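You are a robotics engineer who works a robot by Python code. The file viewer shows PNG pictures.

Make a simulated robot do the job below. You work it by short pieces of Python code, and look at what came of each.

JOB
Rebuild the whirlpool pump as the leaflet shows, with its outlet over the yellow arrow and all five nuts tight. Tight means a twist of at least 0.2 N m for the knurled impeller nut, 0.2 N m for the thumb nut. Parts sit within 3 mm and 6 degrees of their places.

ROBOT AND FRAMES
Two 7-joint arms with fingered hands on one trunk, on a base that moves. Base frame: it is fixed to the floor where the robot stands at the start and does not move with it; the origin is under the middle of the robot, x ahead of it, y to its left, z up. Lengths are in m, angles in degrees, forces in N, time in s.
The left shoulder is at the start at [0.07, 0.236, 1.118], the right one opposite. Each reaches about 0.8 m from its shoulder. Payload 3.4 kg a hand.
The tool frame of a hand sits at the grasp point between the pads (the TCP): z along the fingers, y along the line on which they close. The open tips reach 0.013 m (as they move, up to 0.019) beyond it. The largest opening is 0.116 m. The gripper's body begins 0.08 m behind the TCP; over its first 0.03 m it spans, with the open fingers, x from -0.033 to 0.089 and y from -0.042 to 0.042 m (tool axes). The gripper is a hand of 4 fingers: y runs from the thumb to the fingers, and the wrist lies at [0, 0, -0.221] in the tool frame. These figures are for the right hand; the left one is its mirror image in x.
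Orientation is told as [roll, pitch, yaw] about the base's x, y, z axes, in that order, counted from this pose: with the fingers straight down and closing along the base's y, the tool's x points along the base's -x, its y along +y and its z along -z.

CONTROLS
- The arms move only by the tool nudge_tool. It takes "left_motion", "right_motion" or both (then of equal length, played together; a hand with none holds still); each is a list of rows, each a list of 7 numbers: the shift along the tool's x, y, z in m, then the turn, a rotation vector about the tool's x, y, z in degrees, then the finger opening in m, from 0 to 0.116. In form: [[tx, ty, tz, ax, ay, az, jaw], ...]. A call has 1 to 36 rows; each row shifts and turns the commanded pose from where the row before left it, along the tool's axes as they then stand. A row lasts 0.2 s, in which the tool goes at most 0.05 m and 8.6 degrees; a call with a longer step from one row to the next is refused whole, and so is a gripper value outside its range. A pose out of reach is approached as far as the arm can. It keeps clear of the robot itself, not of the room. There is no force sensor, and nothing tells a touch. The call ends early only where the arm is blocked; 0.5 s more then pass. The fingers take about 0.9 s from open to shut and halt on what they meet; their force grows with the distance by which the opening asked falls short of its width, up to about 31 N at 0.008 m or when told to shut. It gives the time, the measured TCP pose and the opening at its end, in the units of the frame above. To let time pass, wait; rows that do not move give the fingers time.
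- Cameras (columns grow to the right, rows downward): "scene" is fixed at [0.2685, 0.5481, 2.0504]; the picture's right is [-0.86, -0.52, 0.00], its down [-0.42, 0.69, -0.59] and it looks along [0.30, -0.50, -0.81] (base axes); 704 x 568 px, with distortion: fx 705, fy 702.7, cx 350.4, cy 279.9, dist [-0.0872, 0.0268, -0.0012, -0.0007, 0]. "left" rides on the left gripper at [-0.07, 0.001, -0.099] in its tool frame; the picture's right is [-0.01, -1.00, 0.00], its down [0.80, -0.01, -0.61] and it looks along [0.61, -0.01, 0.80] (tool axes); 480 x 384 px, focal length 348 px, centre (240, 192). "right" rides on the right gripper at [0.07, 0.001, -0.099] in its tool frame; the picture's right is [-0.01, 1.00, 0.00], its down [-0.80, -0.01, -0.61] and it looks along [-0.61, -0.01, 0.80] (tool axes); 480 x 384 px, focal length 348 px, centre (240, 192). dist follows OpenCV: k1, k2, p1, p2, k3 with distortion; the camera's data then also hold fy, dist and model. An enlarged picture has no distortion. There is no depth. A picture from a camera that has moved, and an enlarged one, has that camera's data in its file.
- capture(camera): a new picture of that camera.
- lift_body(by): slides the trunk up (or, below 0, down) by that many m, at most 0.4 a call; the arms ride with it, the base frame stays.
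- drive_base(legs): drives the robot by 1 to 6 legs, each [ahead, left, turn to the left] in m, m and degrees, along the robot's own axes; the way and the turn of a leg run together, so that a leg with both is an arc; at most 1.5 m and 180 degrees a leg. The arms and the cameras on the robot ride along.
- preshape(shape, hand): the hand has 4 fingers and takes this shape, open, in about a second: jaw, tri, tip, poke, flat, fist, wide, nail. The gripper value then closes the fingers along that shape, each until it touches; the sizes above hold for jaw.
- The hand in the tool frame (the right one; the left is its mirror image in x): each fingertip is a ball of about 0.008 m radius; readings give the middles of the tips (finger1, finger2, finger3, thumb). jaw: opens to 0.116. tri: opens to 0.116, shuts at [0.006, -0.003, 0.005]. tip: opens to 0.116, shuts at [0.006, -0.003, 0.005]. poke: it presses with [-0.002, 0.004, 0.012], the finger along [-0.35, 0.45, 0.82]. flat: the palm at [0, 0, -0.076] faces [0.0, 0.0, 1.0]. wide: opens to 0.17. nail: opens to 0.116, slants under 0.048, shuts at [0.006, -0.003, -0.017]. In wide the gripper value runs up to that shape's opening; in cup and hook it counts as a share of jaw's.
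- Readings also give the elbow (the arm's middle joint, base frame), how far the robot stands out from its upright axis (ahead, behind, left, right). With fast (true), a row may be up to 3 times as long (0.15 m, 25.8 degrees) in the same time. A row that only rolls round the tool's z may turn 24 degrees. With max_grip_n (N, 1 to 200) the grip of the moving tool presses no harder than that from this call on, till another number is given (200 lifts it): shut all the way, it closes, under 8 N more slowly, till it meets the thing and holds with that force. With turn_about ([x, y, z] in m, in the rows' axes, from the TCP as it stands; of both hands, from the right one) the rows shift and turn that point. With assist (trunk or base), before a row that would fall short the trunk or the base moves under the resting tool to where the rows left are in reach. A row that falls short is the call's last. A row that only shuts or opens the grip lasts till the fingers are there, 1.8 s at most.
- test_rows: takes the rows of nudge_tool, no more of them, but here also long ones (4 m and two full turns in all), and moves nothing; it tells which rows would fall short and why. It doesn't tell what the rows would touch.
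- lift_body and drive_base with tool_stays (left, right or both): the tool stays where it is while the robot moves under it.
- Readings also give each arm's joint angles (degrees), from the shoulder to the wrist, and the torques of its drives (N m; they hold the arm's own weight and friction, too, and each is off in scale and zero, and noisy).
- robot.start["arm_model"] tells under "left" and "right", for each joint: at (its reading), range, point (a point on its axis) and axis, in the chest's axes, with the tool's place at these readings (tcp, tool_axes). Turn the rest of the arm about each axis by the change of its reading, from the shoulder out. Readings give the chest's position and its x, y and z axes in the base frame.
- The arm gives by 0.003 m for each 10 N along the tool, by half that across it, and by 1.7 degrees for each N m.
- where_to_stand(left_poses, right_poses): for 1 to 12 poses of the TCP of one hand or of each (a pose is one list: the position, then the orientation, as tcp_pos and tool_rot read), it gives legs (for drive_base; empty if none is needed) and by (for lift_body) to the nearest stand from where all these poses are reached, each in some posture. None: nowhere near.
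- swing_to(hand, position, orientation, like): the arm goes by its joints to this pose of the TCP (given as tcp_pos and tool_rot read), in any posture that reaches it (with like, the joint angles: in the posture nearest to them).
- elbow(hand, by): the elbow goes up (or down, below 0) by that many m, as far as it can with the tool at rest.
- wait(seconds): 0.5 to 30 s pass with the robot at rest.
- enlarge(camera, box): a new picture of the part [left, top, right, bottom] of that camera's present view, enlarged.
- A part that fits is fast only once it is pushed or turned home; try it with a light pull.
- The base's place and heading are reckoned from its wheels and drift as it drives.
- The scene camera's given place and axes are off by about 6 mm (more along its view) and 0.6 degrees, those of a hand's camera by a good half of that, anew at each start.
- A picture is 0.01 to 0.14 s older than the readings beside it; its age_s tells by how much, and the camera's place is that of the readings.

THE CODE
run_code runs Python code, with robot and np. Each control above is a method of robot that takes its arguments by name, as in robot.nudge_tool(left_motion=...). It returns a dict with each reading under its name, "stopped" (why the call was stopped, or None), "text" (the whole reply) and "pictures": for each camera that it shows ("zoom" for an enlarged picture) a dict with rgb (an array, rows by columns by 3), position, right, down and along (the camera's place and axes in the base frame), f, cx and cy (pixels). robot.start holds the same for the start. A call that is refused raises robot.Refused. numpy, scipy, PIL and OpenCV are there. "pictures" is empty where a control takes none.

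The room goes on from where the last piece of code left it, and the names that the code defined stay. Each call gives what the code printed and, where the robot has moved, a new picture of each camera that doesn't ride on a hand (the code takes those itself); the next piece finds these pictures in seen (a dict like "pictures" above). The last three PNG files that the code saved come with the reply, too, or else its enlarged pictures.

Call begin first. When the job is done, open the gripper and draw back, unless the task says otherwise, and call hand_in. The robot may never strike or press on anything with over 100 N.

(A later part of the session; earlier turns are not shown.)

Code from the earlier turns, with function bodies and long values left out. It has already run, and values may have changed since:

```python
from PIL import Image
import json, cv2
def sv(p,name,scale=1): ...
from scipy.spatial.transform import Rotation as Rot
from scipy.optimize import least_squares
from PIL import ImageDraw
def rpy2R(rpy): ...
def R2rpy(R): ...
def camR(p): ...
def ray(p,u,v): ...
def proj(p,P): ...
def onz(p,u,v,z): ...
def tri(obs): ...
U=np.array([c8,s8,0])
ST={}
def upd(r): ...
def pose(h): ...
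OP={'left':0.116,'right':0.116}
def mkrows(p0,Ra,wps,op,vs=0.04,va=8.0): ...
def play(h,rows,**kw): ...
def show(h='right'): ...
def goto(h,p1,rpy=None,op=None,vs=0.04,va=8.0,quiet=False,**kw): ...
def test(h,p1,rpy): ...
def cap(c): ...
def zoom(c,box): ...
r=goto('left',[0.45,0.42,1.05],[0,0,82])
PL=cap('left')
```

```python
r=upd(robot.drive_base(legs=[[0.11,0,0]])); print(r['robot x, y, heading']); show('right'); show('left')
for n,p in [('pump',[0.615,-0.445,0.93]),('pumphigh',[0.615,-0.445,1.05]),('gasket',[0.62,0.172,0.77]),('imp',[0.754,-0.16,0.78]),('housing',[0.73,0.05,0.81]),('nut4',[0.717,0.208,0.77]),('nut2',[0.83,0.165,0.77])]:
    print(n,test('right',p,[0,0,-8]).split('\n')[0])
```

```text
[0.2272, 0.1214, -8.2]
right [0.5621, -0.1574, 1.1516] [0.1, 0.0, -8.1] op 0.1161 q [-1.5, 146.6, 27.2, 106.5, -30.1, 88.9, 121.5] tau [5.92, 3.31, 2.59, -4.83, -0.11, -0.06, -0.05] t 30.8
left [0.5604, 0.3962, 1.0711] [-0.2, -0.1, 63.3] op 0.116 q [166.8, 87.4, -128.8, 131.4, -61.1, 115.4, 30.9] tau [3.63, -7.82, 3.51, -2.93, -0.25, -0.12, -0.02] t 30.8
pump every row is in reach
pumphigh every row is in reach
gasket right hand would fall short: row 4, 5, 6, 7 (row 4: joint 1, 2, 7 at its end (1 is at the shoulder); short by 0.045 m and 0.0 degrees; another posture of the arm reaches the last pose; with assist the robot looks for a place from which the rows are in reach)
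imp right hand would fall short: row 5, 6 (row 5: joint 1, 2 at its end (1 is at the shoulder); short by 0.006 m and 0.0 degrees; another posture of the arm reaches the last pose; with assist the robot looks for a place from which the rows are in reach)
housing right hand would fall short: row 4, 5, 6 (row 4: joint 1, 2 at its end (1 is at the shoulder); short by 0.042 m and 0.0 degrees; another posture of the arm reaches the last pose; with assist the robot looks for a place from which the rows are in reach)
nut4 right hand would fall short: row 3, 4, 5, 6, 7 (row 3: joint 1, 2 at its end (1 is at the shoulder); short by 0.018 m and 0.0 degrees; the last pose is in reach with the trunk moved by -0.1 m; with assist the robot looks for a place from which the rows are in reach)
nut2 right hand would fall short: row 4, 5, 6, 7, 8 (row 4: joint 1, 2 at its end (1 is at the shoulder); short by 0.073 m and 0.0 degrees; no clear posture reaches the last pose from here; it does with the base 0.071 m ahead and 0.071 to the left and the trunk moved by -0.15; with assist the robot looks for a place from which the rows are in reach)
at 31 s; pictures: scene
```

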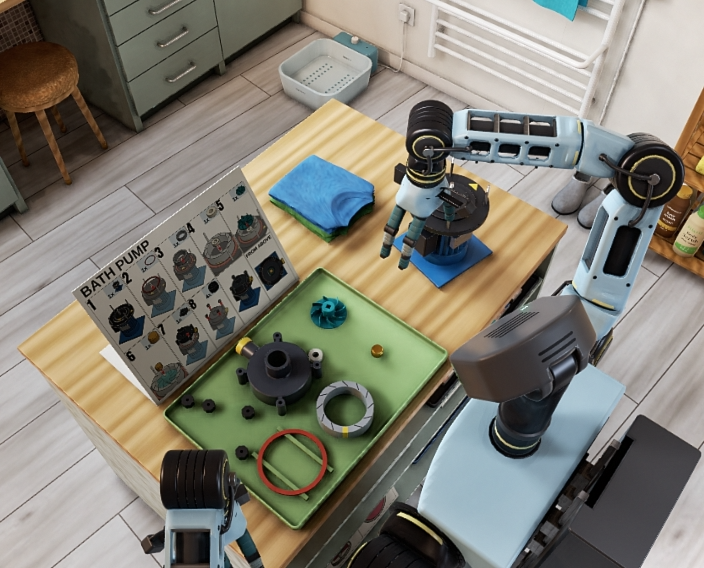

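```python
AM=robot.start['arm_model']
def chest():
    A=np.array(ST['chest axes']); 
    return np.array(ST['chest position']),A
def fk(h,q,full=False):
    m=AM[h]; R=np.eye(3); t=np.zeros(3); pts=[];axs=[]
    for i in range(7):
        a=np.array(m['axis'][i]);a=a/np.linalg.norm(a);p=np.array(m['point'][i])
        pts.append(R@p+t);axs.append(R@a)
        Ri=Rot.from_rotvec(a*np.radians(q[i]-m['at'][i])).as_matrix()
        t=t+R@(p-Ri@p); R=R@Ri
    P=R@np.array(m['tcp'])+t; Rt=R@np.array(m['tool_axes']).T
    if full: return P,Rt,np.array(pts),np.array(axs)
    return P,Rt
c,A=chest(); print(A)
for T in (A,A.T):
    P,Rt=fk('left',ST['left_joint angles']); print(c+T@P,R2rpy(T@Rt))
def CH():
    c,A=chest(); return c,A.T
def ik(h,p,rpy,q0,dz=0,w=0.0005):
    c,T=CH(); c=c+[0,0,dz]; pl=T.T@(np.array(p)-c); Rl=T.T@rpy2R(rpy); rg=np.array(AM[h]['range'])
    def f(q):
        P,Rt=fk(h,q); return np.r_[(P-pl)*10,Rot.from_matrix(Rl.T@Rt).as_rotvec(),w*np.radians(q-q0)]
    s=least_squares(f,np.clip(q0,rg[:,0]+2,rg[:,1]-2),bounds=(rg[:,0]+1,rg[:,1]-1))
    return s.x.round(1),np.linalg.norm(s.fun[:6]).round(4)
for n,p in [('pump',[0.615,-0.445,0.93]),('pumphigh',[0.615,-0.445,1.05]),('gasket',[0.62,0.172,0.77]),('imp',[0.754,-0.16,0.78]),('housing',[0.73,0.05,0.81]),('nut4',[0.717,0.208,0.77]),('nut2',[0.83,0.165,0.77]),('mid',[0.62,-0.15,1.02])]:
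    print(n,ik('right',p,[0,0,-8],np.array([90,40,80,80,0,80,0.])),ik('right',p,[0,0,-8],np.array([90,40,-80,80,0,80,0.])))
```

```text
[[ 0.9901 -0.1406 -0.0007]
 [ 0.1406  0.9901 -0.0005]
 [ 0.0008  0.0004  1.    ]]
[0.4691 0.479  1.072 ] [-0.4464 -0.176  79.4662]
[0.5592 0.3984 1.0713] [-0.3815 -0.0996 63.3014]
pump (array([119.8,  -1. , 121.3,  80.5,  52.9,  69.3,  26. ]), np.float64(0.0)) (array([ 98.9,  76.9, -95.2,  80.4, -88.5,  93.8,  93.4]), np.float64(0.0))
pumphigh (array([125.5,  -2.8, 110. ,  72.1,  50.9,  86.6,  28.3]), np.float64(0.0)) (array([116.5,  70.7, -97.4,  72.1, -87.1, 109.5,  91.3]), np.float64(0.0))
gasket (array([ 65.9, -22. , 146. ,   3. ,  68.5,  96.2, 104.7]), np.float64(1.036)) (array([  61.1,   -3.5,  -83.2,   80.1, -119.8,   92.7,  171. ]), np.float64(0.0))
imp (array([103.4, -22. , 146. ,  62. ,  49.9,  60.4,  69.1]), np.float64(0.0983)) (array([ 106.4,   18.8, -146. ,   70.2,  -50.4,   52.5,  119.3]), np.float64(0.0))
housing (array([ 80. , -22. , 146. ,   3. ,  43.3,  95.1, 109.9]), np.float64(0.4041)) (array([ 113.2,   -9.7, -146. ,   70.6,  -35.9,   51.3,  137.4]), np.float64(0.0))
nut4 (array([ 68.8, -22. , 146. ,   3. ,  74. ,  79.1,  97.5]), np.float64(0.9363)) (array([  72.1,  -22. ,  -90. ,   38.9, -105.9,   78.8,  152.1]), np.float64(0.0504))
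nut2 (array([ 73.5, -22. , 146. ,   3. ,  63.4,  62.2,  97.2]), np.float64(0.6741)) (array([  74. ,  -22. ,  -90. ,   21.7, -102.7,   63. ,  135.2]), np.float64(0.3043))
mid (array([146.4, -22. , 146. ,  97.9,  48.4,  88.1,  49.9]), np.float64(0.4553)) (array([ 125.7,   53.8, -109.8,  110.4,  -67.4,   92.2,  143.3]), np.float64(0.0))
at 31 s; pictures: none, as the robot has not moved
```

```python
r=upd(robot.lift_body(by=0.03)); show('right')
q,e=ik('right',[0.62,-0.2,1.13],[0,0,90],np.array([110,45,-100,90,-60,90,40.])); print(q,e)
r=upd(robot.swing_to(hand='right',position=[0.62,-0.2,1.13],orientation=[0,0,90],like=[float(x) for x in q])); show('right')
P=cap('right'); sv(P,'a.png',1.5)
```

```text
right [0.5626, -0.1583, 1.1785] [0.1, 0.1, -8.1] op 0.1161 q [-1.6, 146.5, 27.3, 106.4, -30.1, 89.0, 121.5] tau [6.87, 3.27, 3.16, -4.88, 0.06, 0.09, -0.03] t 31.8
[125.   56.3 -97.2  99.6 -66.6 108.2  37.8] 0.0
right [0.6203, -0.1998, 1.1298] [0.2, 0.1, 89.7] op 0.1161 q [127.2, 56.3, -99.6, 100.1, -65.6, 107.4, 38.0] tau [10.47, -3.31, 4.87, -1.96, -0.15, 0.09, 0.06] t 35.3
at 35 s; pictures: scene, a.png
```

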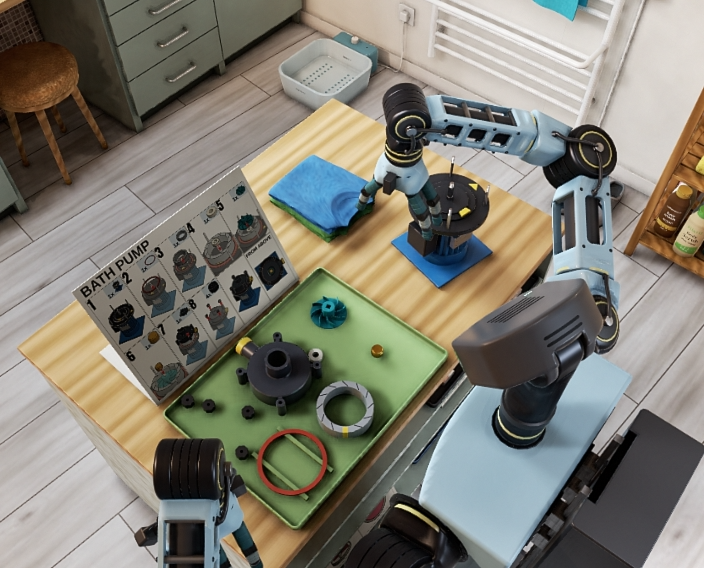

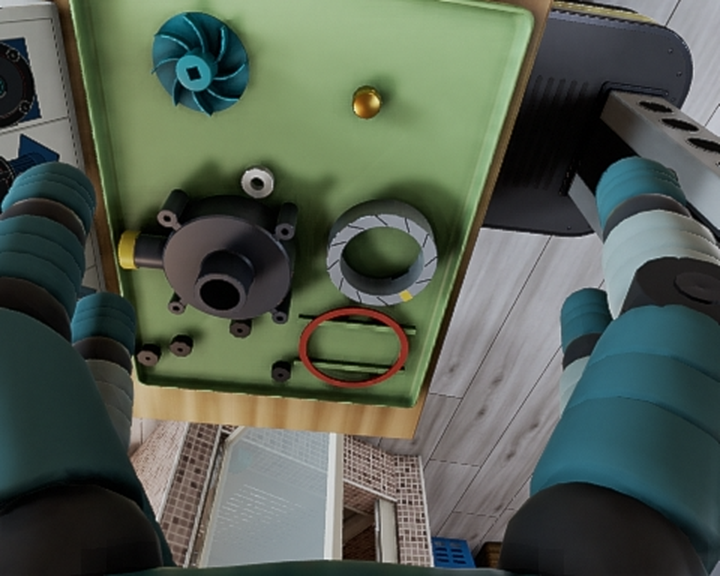

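```python
VIEWS={}
def snap(name,h='right',box=None):
    P=cap(h) if box is None else zoom(h,box)
    P=dict(P); 
    if h!='scene': P['tp'],P['tR']=pose(h)
    VIEWS[name]=P; return P
snap('tray0')
goto('right',[0.60,-0.45,1.08],[0,0,90]); P=snap('p90'); sv(P,'a.png',1.5)
goto('right',[0.60,-0.45,1.08],[0,0,180]); P=snap('p180'); sv(P,'b.png',1.5)
goto('right',[0.60,-0.45,1.08],[0,0,0]); P=snap('p0'); sv(P,'c.png',1.5)
```

```text
right [0.6004, -0.4519, 1.0787] [-0.1, 0.0, 90.3] op 0.1161 q [123.8, 73.6, -105.0, 75.3, -85.4, 109.2, -7.2] tau [9.47, -5.57, 5.13, -0.31, -0.14, -0.07, 0.02] t 37.4
right [0.6003, -0.448, 1.0797] [0.0, -0.1, 179.8] op 0.1161 q [120.6, 74.0, -100.9, 76.2, -86.5, 110.0, -95.9] tau [8.67, -5.66, 5.24, -0.64, -0.01, -0.12, -0.02] t 40.2
right [0.6008, -0.4503, 1.0813] [0.1, -0.2, 0.1] op 0.1161 q [123.4, 73.6, -103.9, 75.4, -85.6, 109.6, 83.2] tau [8.76, -6.25, 5.23, -0.74, -0.02, 0.03, 0.05] t 45.3
at 45 s; pictures: scene, a.png, b.png, c.png
```

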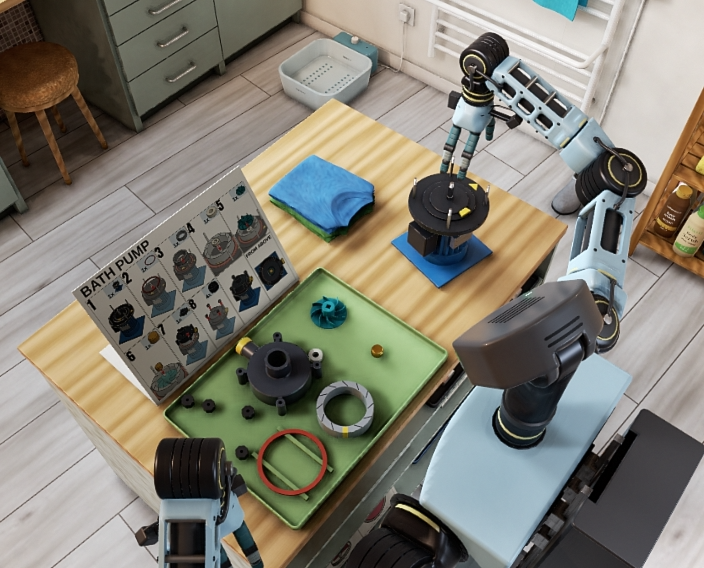

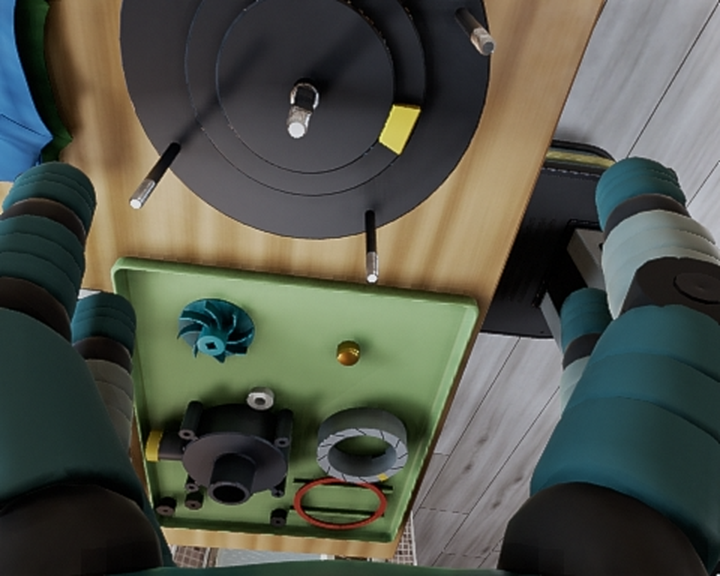

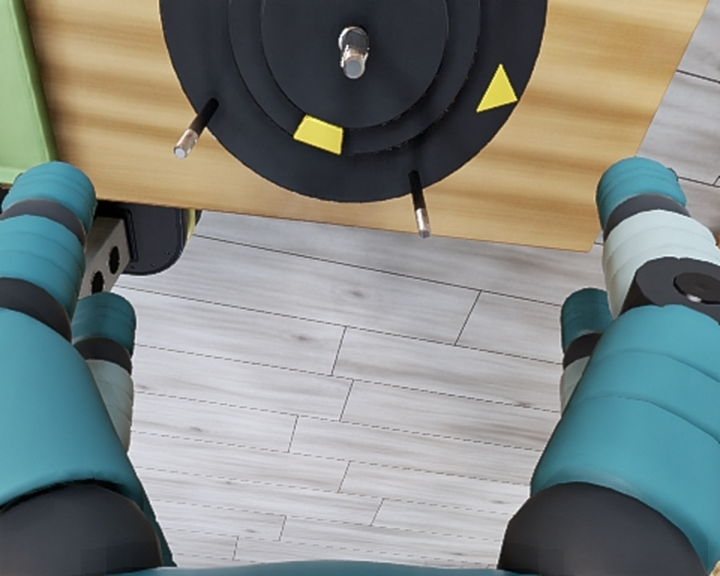

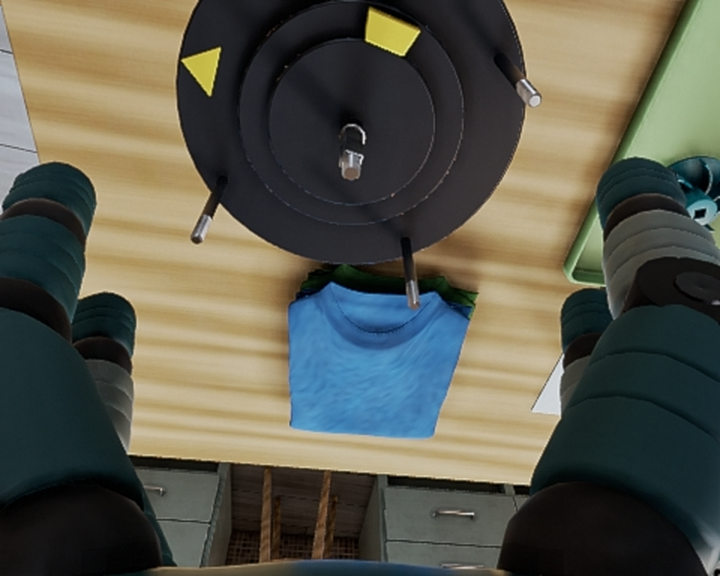

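```python
F={'shaft':{'p90':(296,129),'p180':(353,68),'p0':(350,172)},
 'sA':{'p90':(373,277),'p180':(180,152),'p0':(534,100)},
 'sB':{'p90':(487,47),'p180':(424,233)},
 'sC':{'p0':(197,238)},
 'sD':{'p90':(136,203),'p0':(414,304)},
 'tri_tip':{'p180':(518,100),'p0':(181,60)},
 'tri_a':{'p180':(477,112),'p0':(221,46)},
 'tri_b':{'p180':(501,64),'p0':(211,96)},
 'key_o1':{'p90':(400,154),'p180':(293,138),'p0':(420,29)},
 'key_o2':{'p90':(420,108),'p180':(340,154),'p0':(368,8)},
}
for n,o in F.items():
    if len(o)>1: print(n,tri([(VIEWS[k],u/1.5,v/1.5) for k,(u,v) in o.items()]))
for k in ('p90','p180','p0'):
    P=VIEWS[k]; print(P['tR'].T@(P['position']-P['tp']), (camR(P)@P['tR']).ravel())
```

```text
shaft (array([ 0.6217, -0.451 ,  0.9853]), [0.003, 0.0039, 0.0047])
sA (array([ 0.5928, -0.384 ,  0.9878]), [0.0023, 0.0036, 0.0042])
sB (array([ 0.5563, -0.4776,  0.9883]), [0.0024, 0.0024])
sD (array([ 0.6877, -0.4246,  0.9896]), [0.0033, 0.0033])
tri_tip (array([ 0.5902, -0.5276,  0.9296]), [0.0036, 0.0036])
tri_a (array([ 0.5847, -0.5089,  0.9291]), [0.0035, 0.0035])
tri_b (array([ 0.6064, -0.5172,  0.9291]), [0.0036, 0.0036])
key_o1 (array([ 0.5787, -0.4214,  0.9393]), [0.003, 0.0039, 0.0047])
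key_o2 (array([ 0.5706, -0.4433,  0.9396]), [0.003, 0.0039, 0.0047])
[ 0.0698 -0.     -0.0981] [-0.0075  1.     -0.0019 -0.7947 -0.0071 -0.6069 -0.6069 -0.0031  0.7947]
[ 0.0706  0.0018 -0.099 ] [-0.0091  1.     -0.0016 -0.7946 -0.0082 -0.607  -0.607  -0.0042  0.7947]
[ 0.0715 -0.0001 -0.0976] [-0.0102  0.9999  0.0005 -0.7947 -0.0078 -0.6069 -0.6069 -0.0065  0.7948]
at 45 s; pictures: none, as the robot has not moved
```

```python
def yellow(rgb):
    a=rgb.astype(float); return np.clip((np.minimum(a[...,0],a[...,1])-a[...,2]),0,None)
def ycent(P):
    y=yellow(P['rgb']); m=np.clip((y-20)/60,0,1); yy,xx=np.mgrid[:m.shape[0],:m.shape[1]]
    return np.array([(m*xx).sum(),(m*yy).sum()])/m.sum()
def obs():
    Z=zoom('right',[121,20,161,70]); return Z
for i in range(3):
    r=upd(robot.wait(seconds=0.5)); P=cap('right'); 
    print(r['right_tcp_pos'],r['right_tool_rot'],P['position'],P['along'],r['chest position'])
for i in range(6):
    r=upd(robot.nudge_tool(right_motion=[[0,0,0.002*(-1)**i,0,0,0,0.116]])); P=cap('right'); 
    Q=dict(P); Q['rgb']=P['rgb'][20:70,122:160]
    print(r['right_tcp_pos'],r['right_tool_rot'],P['position'],P['along'],r['chest position'],ycent(Q))
    r=upd(robot.wait(seconds=1.0)); P=cap('right'); Q['rgb']=P['rgb'][20:70,122:160]
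    print('   ',r['right_tcp_pos'],r['right_tool_rot'],P['position'],P['along'],r['chest position'],ycent(Q))
```

```text
[0.6009, -0.4503, 1.0814] [0.1, -0.2, 0.2] [ 0.5291 -0.4509  1.1787] [ 0.6096 -0.0026 -0.7926] [0.2304, 0.119, 1.1475]
[0.601, -0.4503, 1.0814] [0.1, -0.2, 0.2] [ 0.53   -0.4513  1.1792] [ 0.6093 -0.0011 -0.7928] [0.2304, 0.119, 1.1475]
[0.601, -0.4503, 1.0814] [0.1, -0.2, 0.2] [ 0.53   -0.4513  1.1792] [ 0.6093 -0.001  -0.7928] [0.2304, 0.119, 1.1475]
[0.6004, -0.4509, 1.0784] [0.1, -0.2, 0.2] [ 0.5291 -0.4518  1.1762] [ 0.6094 -0.0017 -0.7929] [0.2304, 0.1189, 1.1475] [13.0398 25.3991]
    [0.6002, -0.451, 1.0786] [0.1, -0.2, 0.2] [ 0.5288 -0.452   1.1765] [ 0.6095 -0.0016 -0.7928] [0.2304, 0.119, 1.1475] [13.0918 25.3212]
[0.6009, -0.4509, 1.0802] [0.1, -0.2, 0.2] [ 0.5286 -0.4514  1.1785] [ 0.6101 -0.0022 -0.7924] [0.2304, 0.119, 1.1475] [12.9914 25.7737]
    [0.6003, -0.4496, 1.0811] [0.1, -0.2, 0.2] [ 0.531  -0.4508  1.1787] [ 0.609  -0.0016 -0.7932] [0.2304, 0.119, 1.1475] [12.974  25.3782]
[0.6007, -0.4492, 1.0788] [0.1, -0.2, 0.2] [ 0.5299 -0.4508  1.1767] [ 0.6098 -0.0024 -0.7926] [0.2304, 0.119, 1.1475] [12.2206 25.0839]
    [0.6006, -0.4492, 1.0786] [0.1, -0.2, 0.2] [ 0.5298 -0.4508  1.1766] [ 0.6098 -0.0023 -0.7926] [0.2304, 0.119, 1.1475] [12.1319 25.3179]
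[0.5994, -0.4514, 1.0811] [0.1, -0.2, 0.2] [ 0.53   -0.451   1.1794] [ 0.6099 -0.0034 -0.7925] [0.2304, 0.119, 1.1475] [12.7679 25.2951]
    [0.5993, -0.4516, 1.0815] [0.1, -0.2, 0.2] [ 0.5299 -0.4511  1.1798] [ 0.6099 -0.0035 -0.7925] [0.2304, 0.119, 1.1475] [13.1775 25.2909]
[0.6009, -0.4503, 1.08] [0.1, -0.2, 0.2] [ 0.5289 -0.452   1.1766] [ 0.61   -0.0028 -0.7924] [0.2304, 0.1189, 1.1475] [13.1857 26.1277]
    [0.6009, -0.4502, 1.0798] [0.1, -0.2, 0.2] [ 0.5289 -0.452   1.1765] [ 0.6099 -0.0027 -0.7924] [0.2304, 0.119, 1.1475] [13.112  26.4312]
[0.5996, -0.4497, 1.0797] [0.1, -0.2, 0.2] [ 0.5291 -0.4496  1.1767] [ 0.6104 -0.002  -0.7921] [0.2304, 0.1189, 1.1475] [12.5385 26.1555]
    [0.5997, -0.4495, 1.0798] [0.1, -0.2, 0.2] [ 0.5292 -0.4494  1.1769] [ 0.6105 -0.0019 -0.792 ] [0.2304, 0.1189, 1.1475] [12.1368 25.9066]
at 56 s; pictures: scene
```

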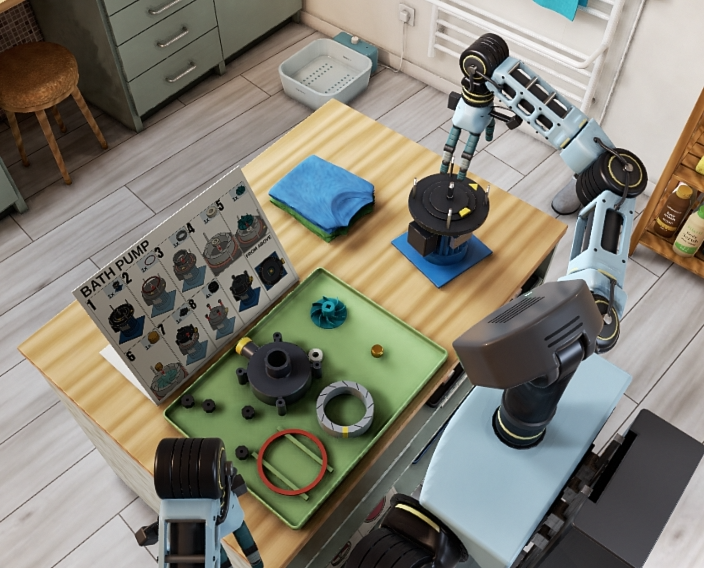

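```python
CMD={'right':(np.array([0.6003,-0.4503,1.0805]),rpy2R([0.1,-0.2,0.2])),'left':pose('left')}
LOG=[]
def integ(p,R,rows):
    p=p.copy();R=R.copy()
    for r_ in rows:
        p=p+R@np.array(r_[:3]); R=R@Rot.from_rotvec(np.radians(r_[3:6])).as_matrix()
    return p,R
def resid(h):
    p,R=pose(h); return (p-CMD[h][0])*1000, np.degrees(Rot.from_matrix(R@CMD[h][1].T).as_rotvec())
def play(h,rows,**kw):
    r=None
    for i in range(0,len(rows),36):
        r=upd(robot.nudge_tool(**{h+'_motion':rows[i:i+36]},**kw))
        CMD[h]=integ(*CMD[h],rows[i:i+36])
        extra=[l for l in r['text'].split('\n') if 'reach' in l or 'block' in l or 'short' in l]
        if r.get('stopped') or extra:
            print('!!',extra); CMD[h]=pose(h); r['bad']=True; break
    LOG.append((h,CMD[h][0].copy(),*resid(h)))
    return r
def show(h='right'):
    d,a=resid(h)
    print(h,'cmd',CMD[h][0],R2rpy(CMD[h][1]).round(1),'res',d.round(1),a.round(1),'op',ST[h+'_opening'],'q',ST[h+'_joint angles'],'tau',ST[h+'_joint torques'])
def goto(h,p1,rpy=None,op=None,vs=0.04,va=8.0,quiet=False,**kw):
    p,R=CMD[h]
    if op is not None: OP[h]=op
    R1=R if rpy is None else (rpy2R(rpy) if np.ndim(rpy)==1 else rpy)
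    r=play(h,mkrows(p,R,[(np.array(p1,float),R1)],OP[h],vs,va),**kw)
    if not quiet: show(h)
    return r
def test(h,p1,rpy):
    p,R=CMD[h]; rows=mkrows(p,R,[(np.array(p1,float),rpy2R(rpy) if np.ndim(rpy)==1 else rpy)],OP[h],0.08,16)
    return robot.test_rows(**{h+'_motion':rows})['text'].split('\n')[0]
def snap(name,h='right',box=None):
    P=cap(h) if box is None else zoom(h,box)
    P=dict(P); 
    if h!='scene': P['tp'],P['tR']=pose(h); P['cp'],P['cR']=CMD[h][0].copy(),CMD[h][1].copy(); P['h']=h
    VIEWS[name]=P; return P
def boxat(P,X,w,asp=0.8):
    u,v=proj(P,X)[0]; H,W=P['rgb'].shape[:2]
    u=np.clip(u,w/2,W-w/2); v=np.clip(v,w*asp/2,H-w*asp/2)
    return [u-w/2,v-w*asp/2,u+w/2,v+w*asp/2]
TRI=np.array([0.5938,-0.5179,0.929])
def toolR(yaw,tx=0,ty=0): return rpy2R([0,0,yaw])@Rot.from_euler('xy',[tx,ty],degrees=True).as_matrix()
goto('right',[0.60,-0.50,1.04],[0,0,0]); P=snap('c0'); Z=snap('c0z',box=boxat(P,TRI,80)); sv(P,'a.png'); sv(Z,'b.png')
print({k:v for k,v in Z.items() if k!='rgb'},Z['rgb'].shape,P['position'])
for ty in (20,-20): print(ty,toolR(0,0,ty)[:,2],toolR(0,0,ty)@np.array([-0.61,0,0.8]))
```

```text
right cmd [ 0.6  -0.5   1.04] [ 0.  0. -0.] res [-0.3  0.5 -0.2] [ 0.   0.2 -0.1] op 0.1161 q [121.7, 73.1, -110.3, 66.0, -86.0, 103.0, 73.7] tau [8.57, -6.1, 4.47, -0.57, -0.08, 0.08, 0.06]
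{'position': array([ 0.5295, -0.5002,  1.1379]), 'right': array([ 0.0106,  0.9999, -0.0002]), 'down': array([ 0.7966, -0.0083,  0.6044]), 'along': array([ 0.6044, -0.0066, -0.7967]), 'f': 2089.5, 'cx': 412.8, 'cy': 954.0, 'age_s': 0.101, 'tp': array([ 0.5997, -0.4995,  1.0398]), 'tR': array([[-1.    ,  0.0017, -0.0035],
       [ 0.0017,  1.    ,  0.    ],
       [ 0.0035,  0.    , -1.    ]]), 'cp': array([ 0.6 , -0.5 ,  1.04]), 'cR': array([[-1.,  0., -0.],
       [ 0.,  1., -0.],
       [-0.,  0., -1.]]), 'h': 'right'} (384, 480, 3) [ 0.5295 -0.5002  1.1379]
20 [-0.342   0.     -0.9397] [ 0.2996  0.     -0.9604]
-20 [ 0.342   0.     -0.9397] [ 0.8468  0.     -0.5431]
at 57 s; pictures: scene, a.png, b.png
```

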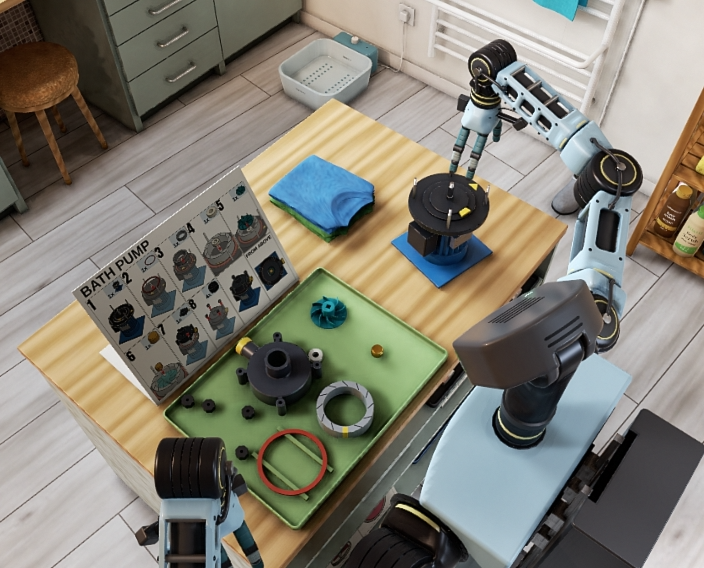

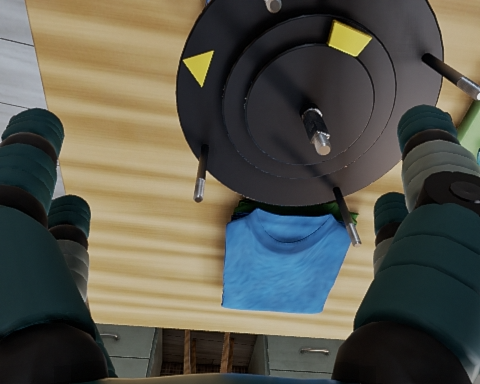

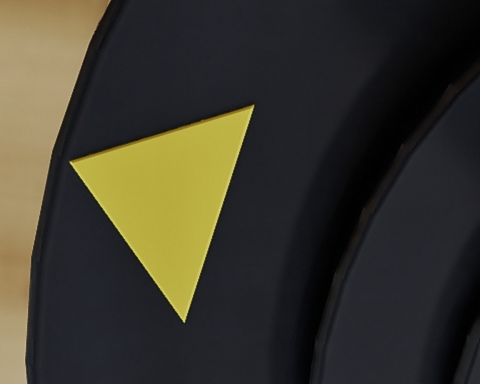

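```python
KEY=np.array([0.579,-0.434,0.939]); SH=np.array([0.6217,-0.451,0.9853])
cal=[]
plan=[(0,0,0,[0.585,-0.48,1.03]),(0,0,20,[0.61,-0.49,1.06]),(45,0,0,[0.58,-0.50,1.03]),(45,0,25,[0.60,-0.47,1.08]),(90,0,0,[0.59,-0.53,1.03]),(90,0,-15,[0.59,-0.56,1.05]),(90,15,15,[0.60,-0.50,1.07]),
 (135,0,0,[0.62,-0.51,1.03]),(135,-15,10,[0.61,-0.50,1.07]),(180,0,0,[0.62,-0.48,1.03]),(180,0,-20,[0.66,-0.48,1.06]),(225,0,0,[0.61,-0.46,1.03]),(225,0,-15,[0.63,-0.43,1.08]),(250,0,0,[0.60,-0.46,1.03]),(250,0,-20,[0.60,-0.40,1.05])]
for i,(yaw,tx,ty,p) in enumerate(plan):
    R=toolR(yaw,tx,ty); t=test('right',p,R)
    if 'every' not in t: print(i,'skip',t[:150]); continue
    goto('right',p,R); robot.wait(seconds=0.5)
    n='k%d'%i; P=snap(n); snap(n+'t',box=boxat(P,TRI,80)); snap(n+'k',box=boxat(P,KEY,80)); snap(n+'s',box=boxat(P,SH,80)); cal.append(n)
def mosaic(ps,cols,name,scale=1):
    ims=[p['rgb'] if isinstance(p,dict) else p for p in ps]; H,W=ims[0].shape[:2]; rows=-(-len(ims)//cols)
    M=np.zeros((rows*H,cols*W,3),np.uint8)
    for i,im in enumerate(ims): M[i//cols*H:(i//cols+1)*H,i%cols*W:(i%cols+1)*W]=im
    sv({'rgb':M},name,scale)
mosaic([VIEWS[n+'t'] for n in cal],5,'a.png',0.5); mosaic([VIEWS[n+'s'] for n in cal],5,'b.png',0.6);mosaic([VIEWS[n+'k'] for n in cal],5,'c.png',0.5)
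```

```text
right cmd [ 0.585 -0.48   1.03 ] [ 0.  0. -0.] res [1.2 0.5 0.8] [-0.1  0.2 -0.2] op 0.1161 q [122.6, 78.5, -109.7, 76.4, -87.0, 103.4, 79.2] tau [8.02, -6.19, 5.18, -0.76, 0.01, 0.08, 0.0]
right cmd [ 0.61 -0.49  1.06] [-0. 20. -0.] res [-0.4  2.3 -0.4] [ 0.2  0.1 -0.3] op 0.1161 q [114.3, 48.0, -119.0, 33.2, -81.8, 115.7, 61.8] tau [11.98, -4.2, 2.58, -1.86, -0.21, 0.34, 0.01]
right cmd [ 0.58 -0.5   1.03] [-0.  0. 45.] res [-0.3 -0.7  0.1] [-0.1  0.  -0.1] op 0.1161 q [124.8, 78.4, -113.2, 72.4, -87.1, 102.4, 30.0] tau [8.29, -6.21, 5.41, -0.68, -0.01, -0.08, -0.03]
right cmd [ 0.6  -0.47  1.08] [ 0. 25. 45.] res [-0.1  0.   0.6] [-0.1 -0.1 -0.2] op 0.1161 q [127.3, 60.4, -120.9, 70.5, -94.1, 114.4, 37.9] tau [11.0, -5.57, 4.86, -1.48, -0.26, 0.24, -0.05]
right cmd [ 0.59 -0.53  1.03] [ 0.  0. 90.] res [-0.5 -0.2  0.7] [-0.  -0.2 -0.2] op 0.1161 q [123.2, 72.9, -115.2, 60.0, -85.2, 100.3, -22.5] tau [9.53, -6.06, 4.75, -0.7, -0.1, -0.13, 0.06]
5 skip right hand would fall short: row 1 (row 1: the arm is stretched; short by 0.013 m and 5.0 degrees; no clear posture reaches the last pose from here; i
right cmd [ 0.6  -0.5   1.07] [-15.  15.  90.] res [1.2 0.8 0.3] [-0.3  0.3 -0.6] op 0.1161 q [131.6, 87.4, -110.2, 92.3, -101.4, 95.0, -7.8] tau [7.54, -7.33, 5.94, -0.25, -0.16, -0.18, 0.01]
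right cmd [ 0.62 -0.51  1.03] [  0.   0. 135.] res [-0.5  0.1  0.7] [ 0.2 -0.1 -0.2] op 0.1161 q [123.5, 66.8, -119.9, 57.2, -79.9, 97.9, -65.1] tau [9.6, -6.33, 4.4, -1.5, -0.03, -0.13, -0.01]
right cmd [ 0.61 -0.5   1.07] [ 15.  10. 135.] res [-0.1  0.3  0.4] [-0.2 -0.1 -0.3] op 0.1161 q [132.2, 69.0, -121.7, 75.7, -96.7, 103.2, -51.7] tau [9.84, -6.89, 5.44, -0.98, -0.35, 0.02, 0.05]
right cmd [ 0.62 -0.48  1.03] [  0.   0. 180.] res [ 1.1  0.4 -1.2] [ 0.2  0.3 -0.3] op 0.1161 q [125.5, 69.7, -119.7, 67.2, -80.7, 98.4, -102.8] tau [10.27, -5.58, 5.25, -0.87, 0.03, 0.08, 0.0]
10 skip right hand would fall short: row 2 (row 2: the arm is stretched; short by 0.012 m and 5.0 degrees; no clear posture reaches the last pose from here; i
right cmd [ 0.61 -0.46  1.03] [  -0.    0. -135.] res [-0.2  0.5  0.1] [-0.2  0.1 -0.1] op 0.1161 q [125.2, 74.1, -115.7, 75.9, -83.5, 100.3, -142.8] tau [9.23, -6.37, 5.29, -1.06, 0.06, 0.08, -0.04]
right cmd [ 0.63 -0.43  1.08] [   0.  -15. -135.] res [0.  0.4 0.6] [-0.1 -0.1 -0.3] op 0.1161 q [126.5, 59.2, -117.6, 70.7, -85.7, 110.3, -137.3] tau [11.38, -5.7, 5.15, -1.49, -0.12, 0.18, 0.03]
right cmd [ 0.6  -0.46  1.03] [  -0.    0. -110.] res [ 0.9 -0.7  1.3] [-0.3 -0.1 -0.4] op 0.1161 q [125.3, 76.3, -114.8, 78.1, -84.3, 100.8, -167.1] tau [8.69, -6.43, 5.25, -0.88, -0.05, 0.06, 0.05]
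right cmd [ 0.6  -0.4   1.05] [   0.  -20. -110.] res [ 0.3 -0.4  0.4] [-0.2 -0.3 -0.4] op 0.1161 q [129.9, 70.1, -118.8, 96.6, -93.5, 108.6, -147.5] tau [8.85, -5.84, 5.66, -1.5, -0.17, 0.11, -0.03]
at 82 s; pictures: scene, a.png, b.png, c.png
```

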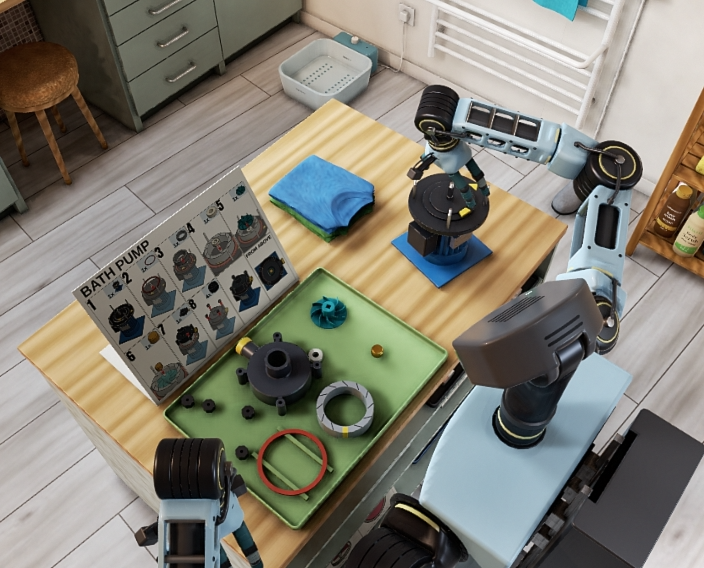

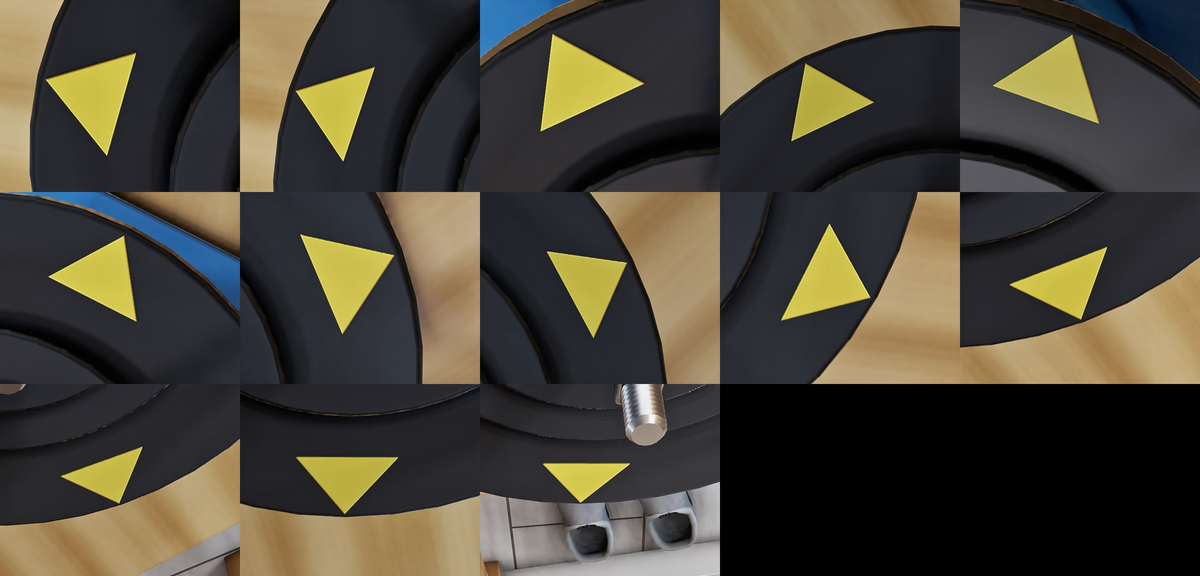

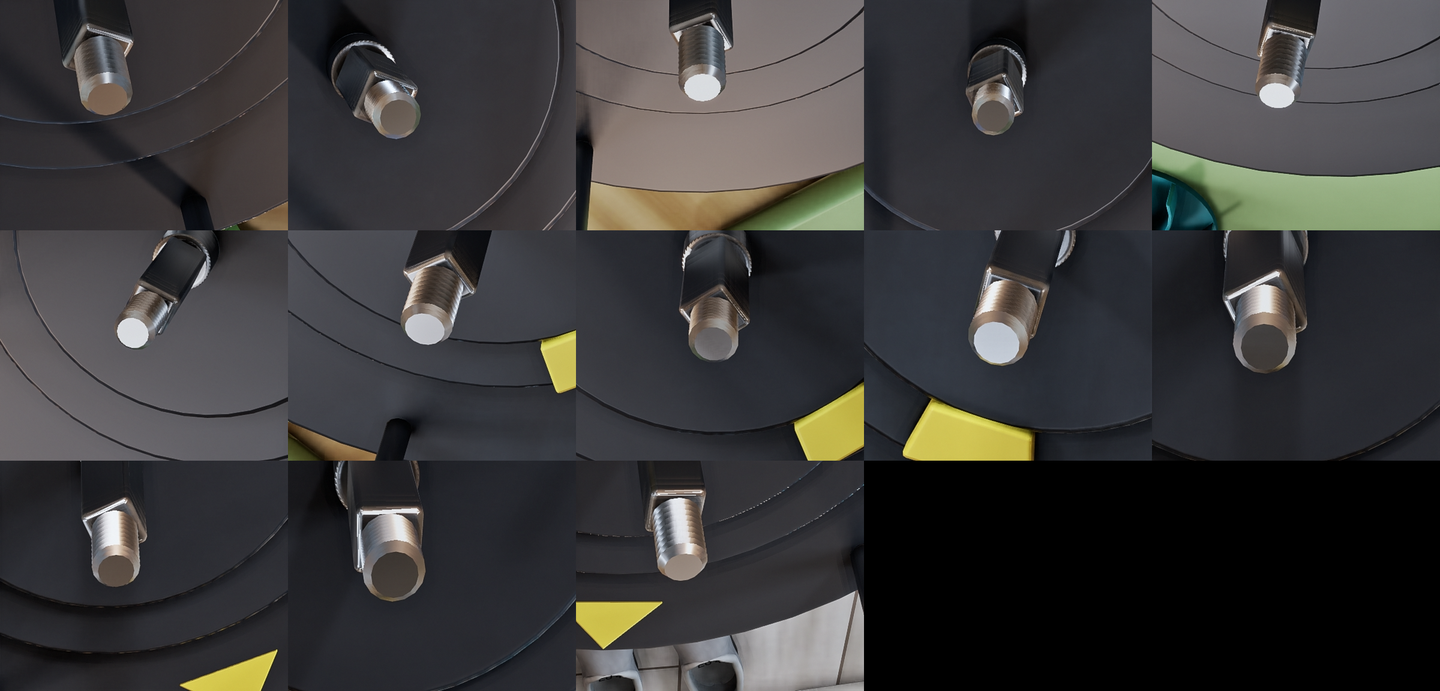

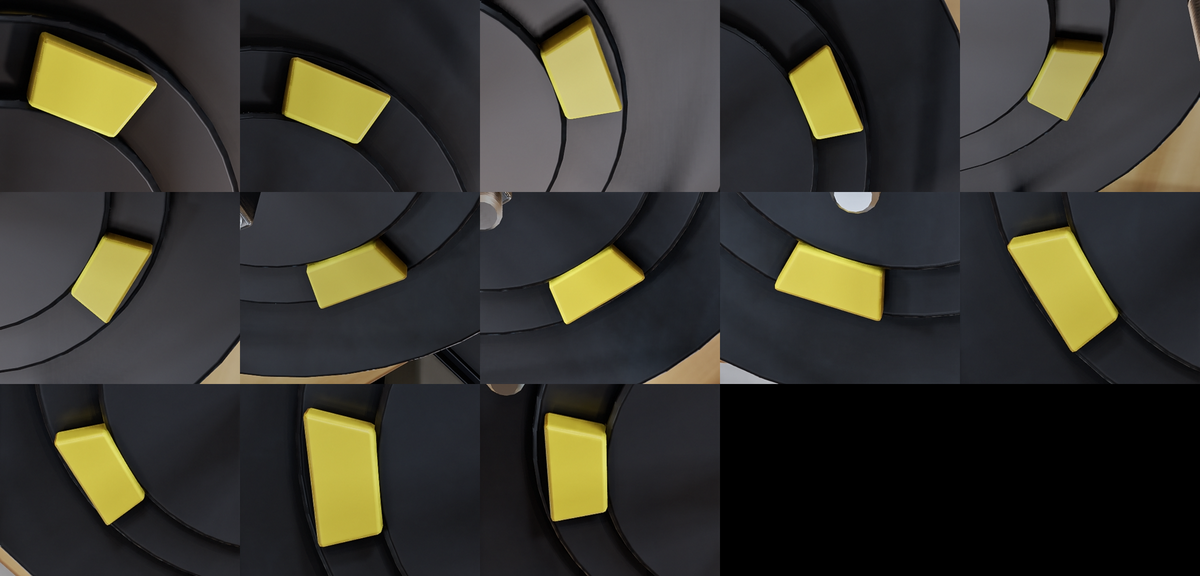

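```python
def tricorners(P):
    a=P['rgb'].astype(float); m=((a[...,1]-a[...,2]>60)&(a[...,1]>0.86*a[...,0])&(a[...,1]>130)).astype(np.uint8)
    n,l,st,_=cv2.connectedComponentsWithStats(m); k=1+np.argmax(st[1:,4]); m=(l==k).astype(np.uint8)
    c=max(cv2.findContours(m,cv2.RETR_EXTERNAL,cv2.CHAIN_APPROX_NONE)[0],key=len)[:,0].astype(np.float32)
    _,t=cv2.minEnclosingTriangle(c.reshape(-1,1,2)); return t[:,0]+0.5
sh=[(106,98),(398,115),(703,86),(993,114),(1277,95),(133,332),(425,329),(712,341),(996,343),(1265,346),(117,569),(394,575),(684,566)]
X0=np.array([[0.5902,-0.5276,0.9296],[0.5847,-0.5089,0.9291],[0.6064,-0.5172,0.9291],SH])
import itertools
OBS=[]
for i,n in enumerate(cal):
    P=VIEWS[n+'t']; t=tricorners(P); pr=proj(P,X0[:3]); pr=pr-pr.mean(0)+t.mean(0)
    pm=min(itertools.permutations(range(3)),key=lambda s:np.abs(t[list(s)]-pr).sum())
    for j in range(3): OBS.append((i,P,j,t[pm[j]]))
    OBS.append((i,VIEWS[n+'s'],3,np.array([sh[i][0]/0.6-480*(i%5),sh[i][1]/0.6-384*(i//5)])+0.8))
# nominal mount from picture poses
mt=np.mean([VIEWS[n]['tR'].T@(VIEWS[n]['position']-VIEWS[n]['tp']) for n in cal],0)
mR=Rot.from_matrix([camR(VIEWS[n])@VIEWS[n]['tR'] for n in cal]).mean().as_matrix()
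print(mt,mR)
MN={'right':(mt,mR)}
def toolest(P):
    # fuse picture pose, tcp reading, commanded pose
    mt,mR=MN[P['h']]
    R1=mR.T@camR(P); R1=R1.T; p1=P['position']-R1@mt
    R=Rot.from_matrix([R1,P['tR']]).mean().as_matrix()
    return p1,R1,R
for n in cal:
    P=VIEWS[n]; p1,R1,R=toolest(P)
    print(((p1-P['cp'])*1e3).round(1),((P['tp']-P['cp'])*1e3).round(1),np.degrees(Rot.from_matrix(R1@P['cR'].T).as_rotvec()).round(2),np.degrees(Rot.from_matrix(P['tR']@P['cR'].T).as_rotvec()).round(2))
def solve(mode):
    TP=[]
    for n in cal:
        P=VIEWS[n]; p1,R1,R=toolest(P)
        TP.append({'cmd':(P['cp'],P['cR']),'pic':(p1,R1),'avg':((p1+P['tp'])/2,R),'cmdR':(P['cp'],R),'all':((p1+P['tp']+2*P['cp'])/4,R)}[mode])
    def f(x):
        t=mt+x[:3]; Rm=Rot.from_rotvec(x[3:6]).as_matrix()@mR; X=x[6:18].reshape(4,3); out=[]
        for i,P,j,uv in OBS:
            p,R=TP[i]; c=Rm@(R.T@(X[j]-p)-t)
            out+=list((c[:2]/c[2]-(uv-[P['cx'],P['cy']])/P['f'])*c[2]*1000)
        return np.array(out)
    s=least_squares(f,np.r_[np.zeros(6),X0.ravel()],x_scale=1e-3)
    print(mode,'rms',np.sqrt(np.mean(s.fun**2)).round(3),'dt',(s.x[:3]*1e3).round(2),'dr',np.degrees(s.x[3:6]).round(3),s.x[6:].reshape(4,3)[[0,3]].ravel()); return s
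for mode in ('cmd','pic','avg','cmdR','all'): s=solve(mode)
print(np.sqrt(np.diag(np.linalg.inv(s.jac.T@s.jac)))[:6]*1e3*0.3*2)
```

```text
[ 0.0701  0.0008 -0.0986] [[-0.0096  1.     -0.0002]
 [-0.7951 -0.0077 -0.6065]
 [-0.6065 -0.0056  0.7951]]
[ 0.4 -0.3  0.2] [1.2 0.5 0.8] [-0.05  0.17 -0.19] [-0.1  0.2 -0.2]
[0.4 0.2 0.4] [-0.4  2.3 -0.4] [ 0.26  0.08 -0.24] [ 0.19  0.1  -0.27]
[-1.6 -0.6 -0.2] [-0.3 -0.7  0.1] [-0.11  0.04 -0.19] [-0.14  0.   -0.1 ]
[-0.2  1.2  0.7] [-0.1  0.   0.6] [ 0.01 -0.2  -0.22] [-0.13 -0.13 -0.22]
[ 0.3 -0.8  1.4] [-0.5 -0.2  0.7] [-0.12 -0.13 -0.13] [-0.  -0.2 -0.2]
[-0.  -0.1  0.7] [1.2 0.8 0.3] [-0.16  0.25 -0.49] [-0.3   0.29 -0.58]
[ 0.1 -0.5 -0.3] [-0.5  0.1  0.7] [ 0.1  -0.03 -0.41] [ 0.21 -0.07 -0.2 ]
[-1.1  0.4  0.2] [-0.1  0.3  0.4] [ 0.03  0.03 -0.2 ] [-0.21 -0.07 -0.32]
[-0.6  0.4 -0.6] [ 1.1  0.4 -1.2] [ 0.12  0.2  -0.28] [ 0.2  0.3 -0.3]
[-0.8 -0.3 -0.6] [-0.2  0.5  0.1] [-0.24  0.31 -0.15] [-0.21  0.07 -0.1 ]
[0.7 1.2 1.1] [0.  0.4 0.6] [ 0.14 -0.2  -0.17] [-0.07 -0.07 -0.27]
[ 1.3 -0.4  0.3] [ 0.9 -0.7  1.3] [-0.19 -0.11 -0.52] [-0.26 -0.12 -0.4 ]
[-0.2 -0.9  0.7] [ 0.3 -0.4  0.4] [-0.04 -0.34 -0.39] [-0.22 -0.32 -0.36]
cmd rms 0.574 dt [ 3.87  2.64 -5.59] dr [-0.03  -0.235 -0.358] [ 0.5904 -0.5306  0.9237  0.6217 -0.4508  0.9809]
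pic rms 0.511 dt [ 2.62  4.08 -5.49] dr [-0.412  0.207 -0.712] [ 0.5897 -0.5308  0.9224  0.6219 -0.4512  0.9806]
avg rms 0.403 dt [ 2.39  3.4  -6.17] dr [-0.355  0.024 -0.55 ] [ 0.5901 -0.5303  0.9244  0.622  -0.4511  0.9821]
cmdR rms 0.504 dt [ 2.98  3.34 -3.63] dr [ 0.012 -0.084 -0.357] [ 0.5902 -0.5302  0.9242  0.6216 -0.4513  0.9807]
all rms 0.376 dt [ 2.68  3.37 -4.9 ] dr [-0.175 -0.029 -0.455] [ 0.5901 -0.5303  0.9243  0.6218 -0.4512  0.9814]
[0.9801 0.67   0.9953 3.2109 3.1807 3.8861]
at 82 s; pictures: none, as the robot has not moved
```

```python
s=solve('all')
MC={'right':(mt+s.x[:3],Rot.from_rotvec(s.x[3:6]).as_matrix()@mR)}
def fix(P,wc=2):
    Q=dict(P); p1,R1,R=toolest(P); p=(p1+P['tp']+wc*P['cp'])/(2+wc); t,Rm=MC[P['h']]
    Q['position']=p+R@t; M=Rm@R.T; Q['right'],Q['down'],Q['along']=M; Q['ep'],Q['eR']=p,R
    return Q
def circ(c,r,n=72,R=np.eye(3)):
    a=np.linspace(0,2*np.pi,n,endpoint=False); return np.array(c)+(np.stack([r*np.cos(a),r*np.sin(a),0*a],1))@R.T
def overlay(P,curves,scale=2,col=(255,0,255),gamma=1.0,dots=True):
    a=(255*(P['rgb']/255.)**gamma).astype(np.uint8)
    im=Image.fromarray(a).resize((int(a.shape[1]*scale),int(a.shape[0]*scale)),Image.LANCZOS); d=ImageDraw.Draw(im)
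    for C in curves:
        uv=proj(P,C)*scale
        for u,v in uv: d.ellipse([u-1,v-1,u+0.6,v+0.6],fill=col)
    return np.array(im)
PC=s.x[6:].reshape(4,3)[3].copy(); print(PC)
for n,o in F.items():
    if len(o)>1:
        ob=[]
        for k,(u,v) in o.items():
            P=VIEWS[k]; P['h']='right'; P['cp']=P['tp']; ob.append((fix(P),(u+.5)/1.5,(v+.5)/1.5))
        X,e=tri(ob); d=X-PC; print(n,X,e,'r',np.hypot(*d[:2]).round(4),'ang',np.degrees(np.arctan2(d[1],d[0])).round(1))
cs=[circ([PC[0],PC[1],0.924],0.081),circ([PC[0],PC[1],0.927],0.052),circ([PC[0],PC[1],0.93],0.039)]
mosaic([overlay(fix(VIEWS[n]),cs,1.5,gamma=0.6) for n in ('k0','k4','k9','k12')],2,'a.png')
```

```text
all rms 0.376 dt [ 2.68  3.37 -4.9 ] dr [-0.175 -0.029 -0.455] [ 0.5901 -0.5303  0.9243  0.6218 -0.4512  0.9814]
[ 0.6218 -0.4512  0.9814]
shaft [ 0.6214 -0.4506  0.9814] [0.0001, 0.0001, 0.0001] r 0.0007 ang 121.8
sA [ 0.5914 -0.3805  0.9844] [0.0006, 0.0003, 0.0006] r 0.0769 ang 113.2
sB [ 0.5511 -0.4803  0.9833] [0.0, 0.0] r 0.0764 ang -157.6
sD [ 0.6913 -0.4205  0.9839] [0.0001, 0.0001] r 0.076 ang 23.8
tri_tip [ 0.5901 -0.5299  0.9244] [0.0004, 0.0004] r 0.0848 ang -112.0
tri_a [ 0.5844 -0.5104  0.9238] [0.0006, 0.0006] r 0.07 ang -122.3
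tri_b [ 0.6069 -0.5191  0.9241] [0.0005, 0.0005] r 0.0695 ang -102.3
key_o1 [ 0.5765 -0.4194  0.9331] [0.0003, 0.0001, 0.0004] r 0.0553 ang 144.9
key_o2 [ 0.5679 -0.4422  0.9333] [0.0003, 0.0001, 0.0004] r 0.0546 ang 170.5
at 82 s; pictures: a.png
```

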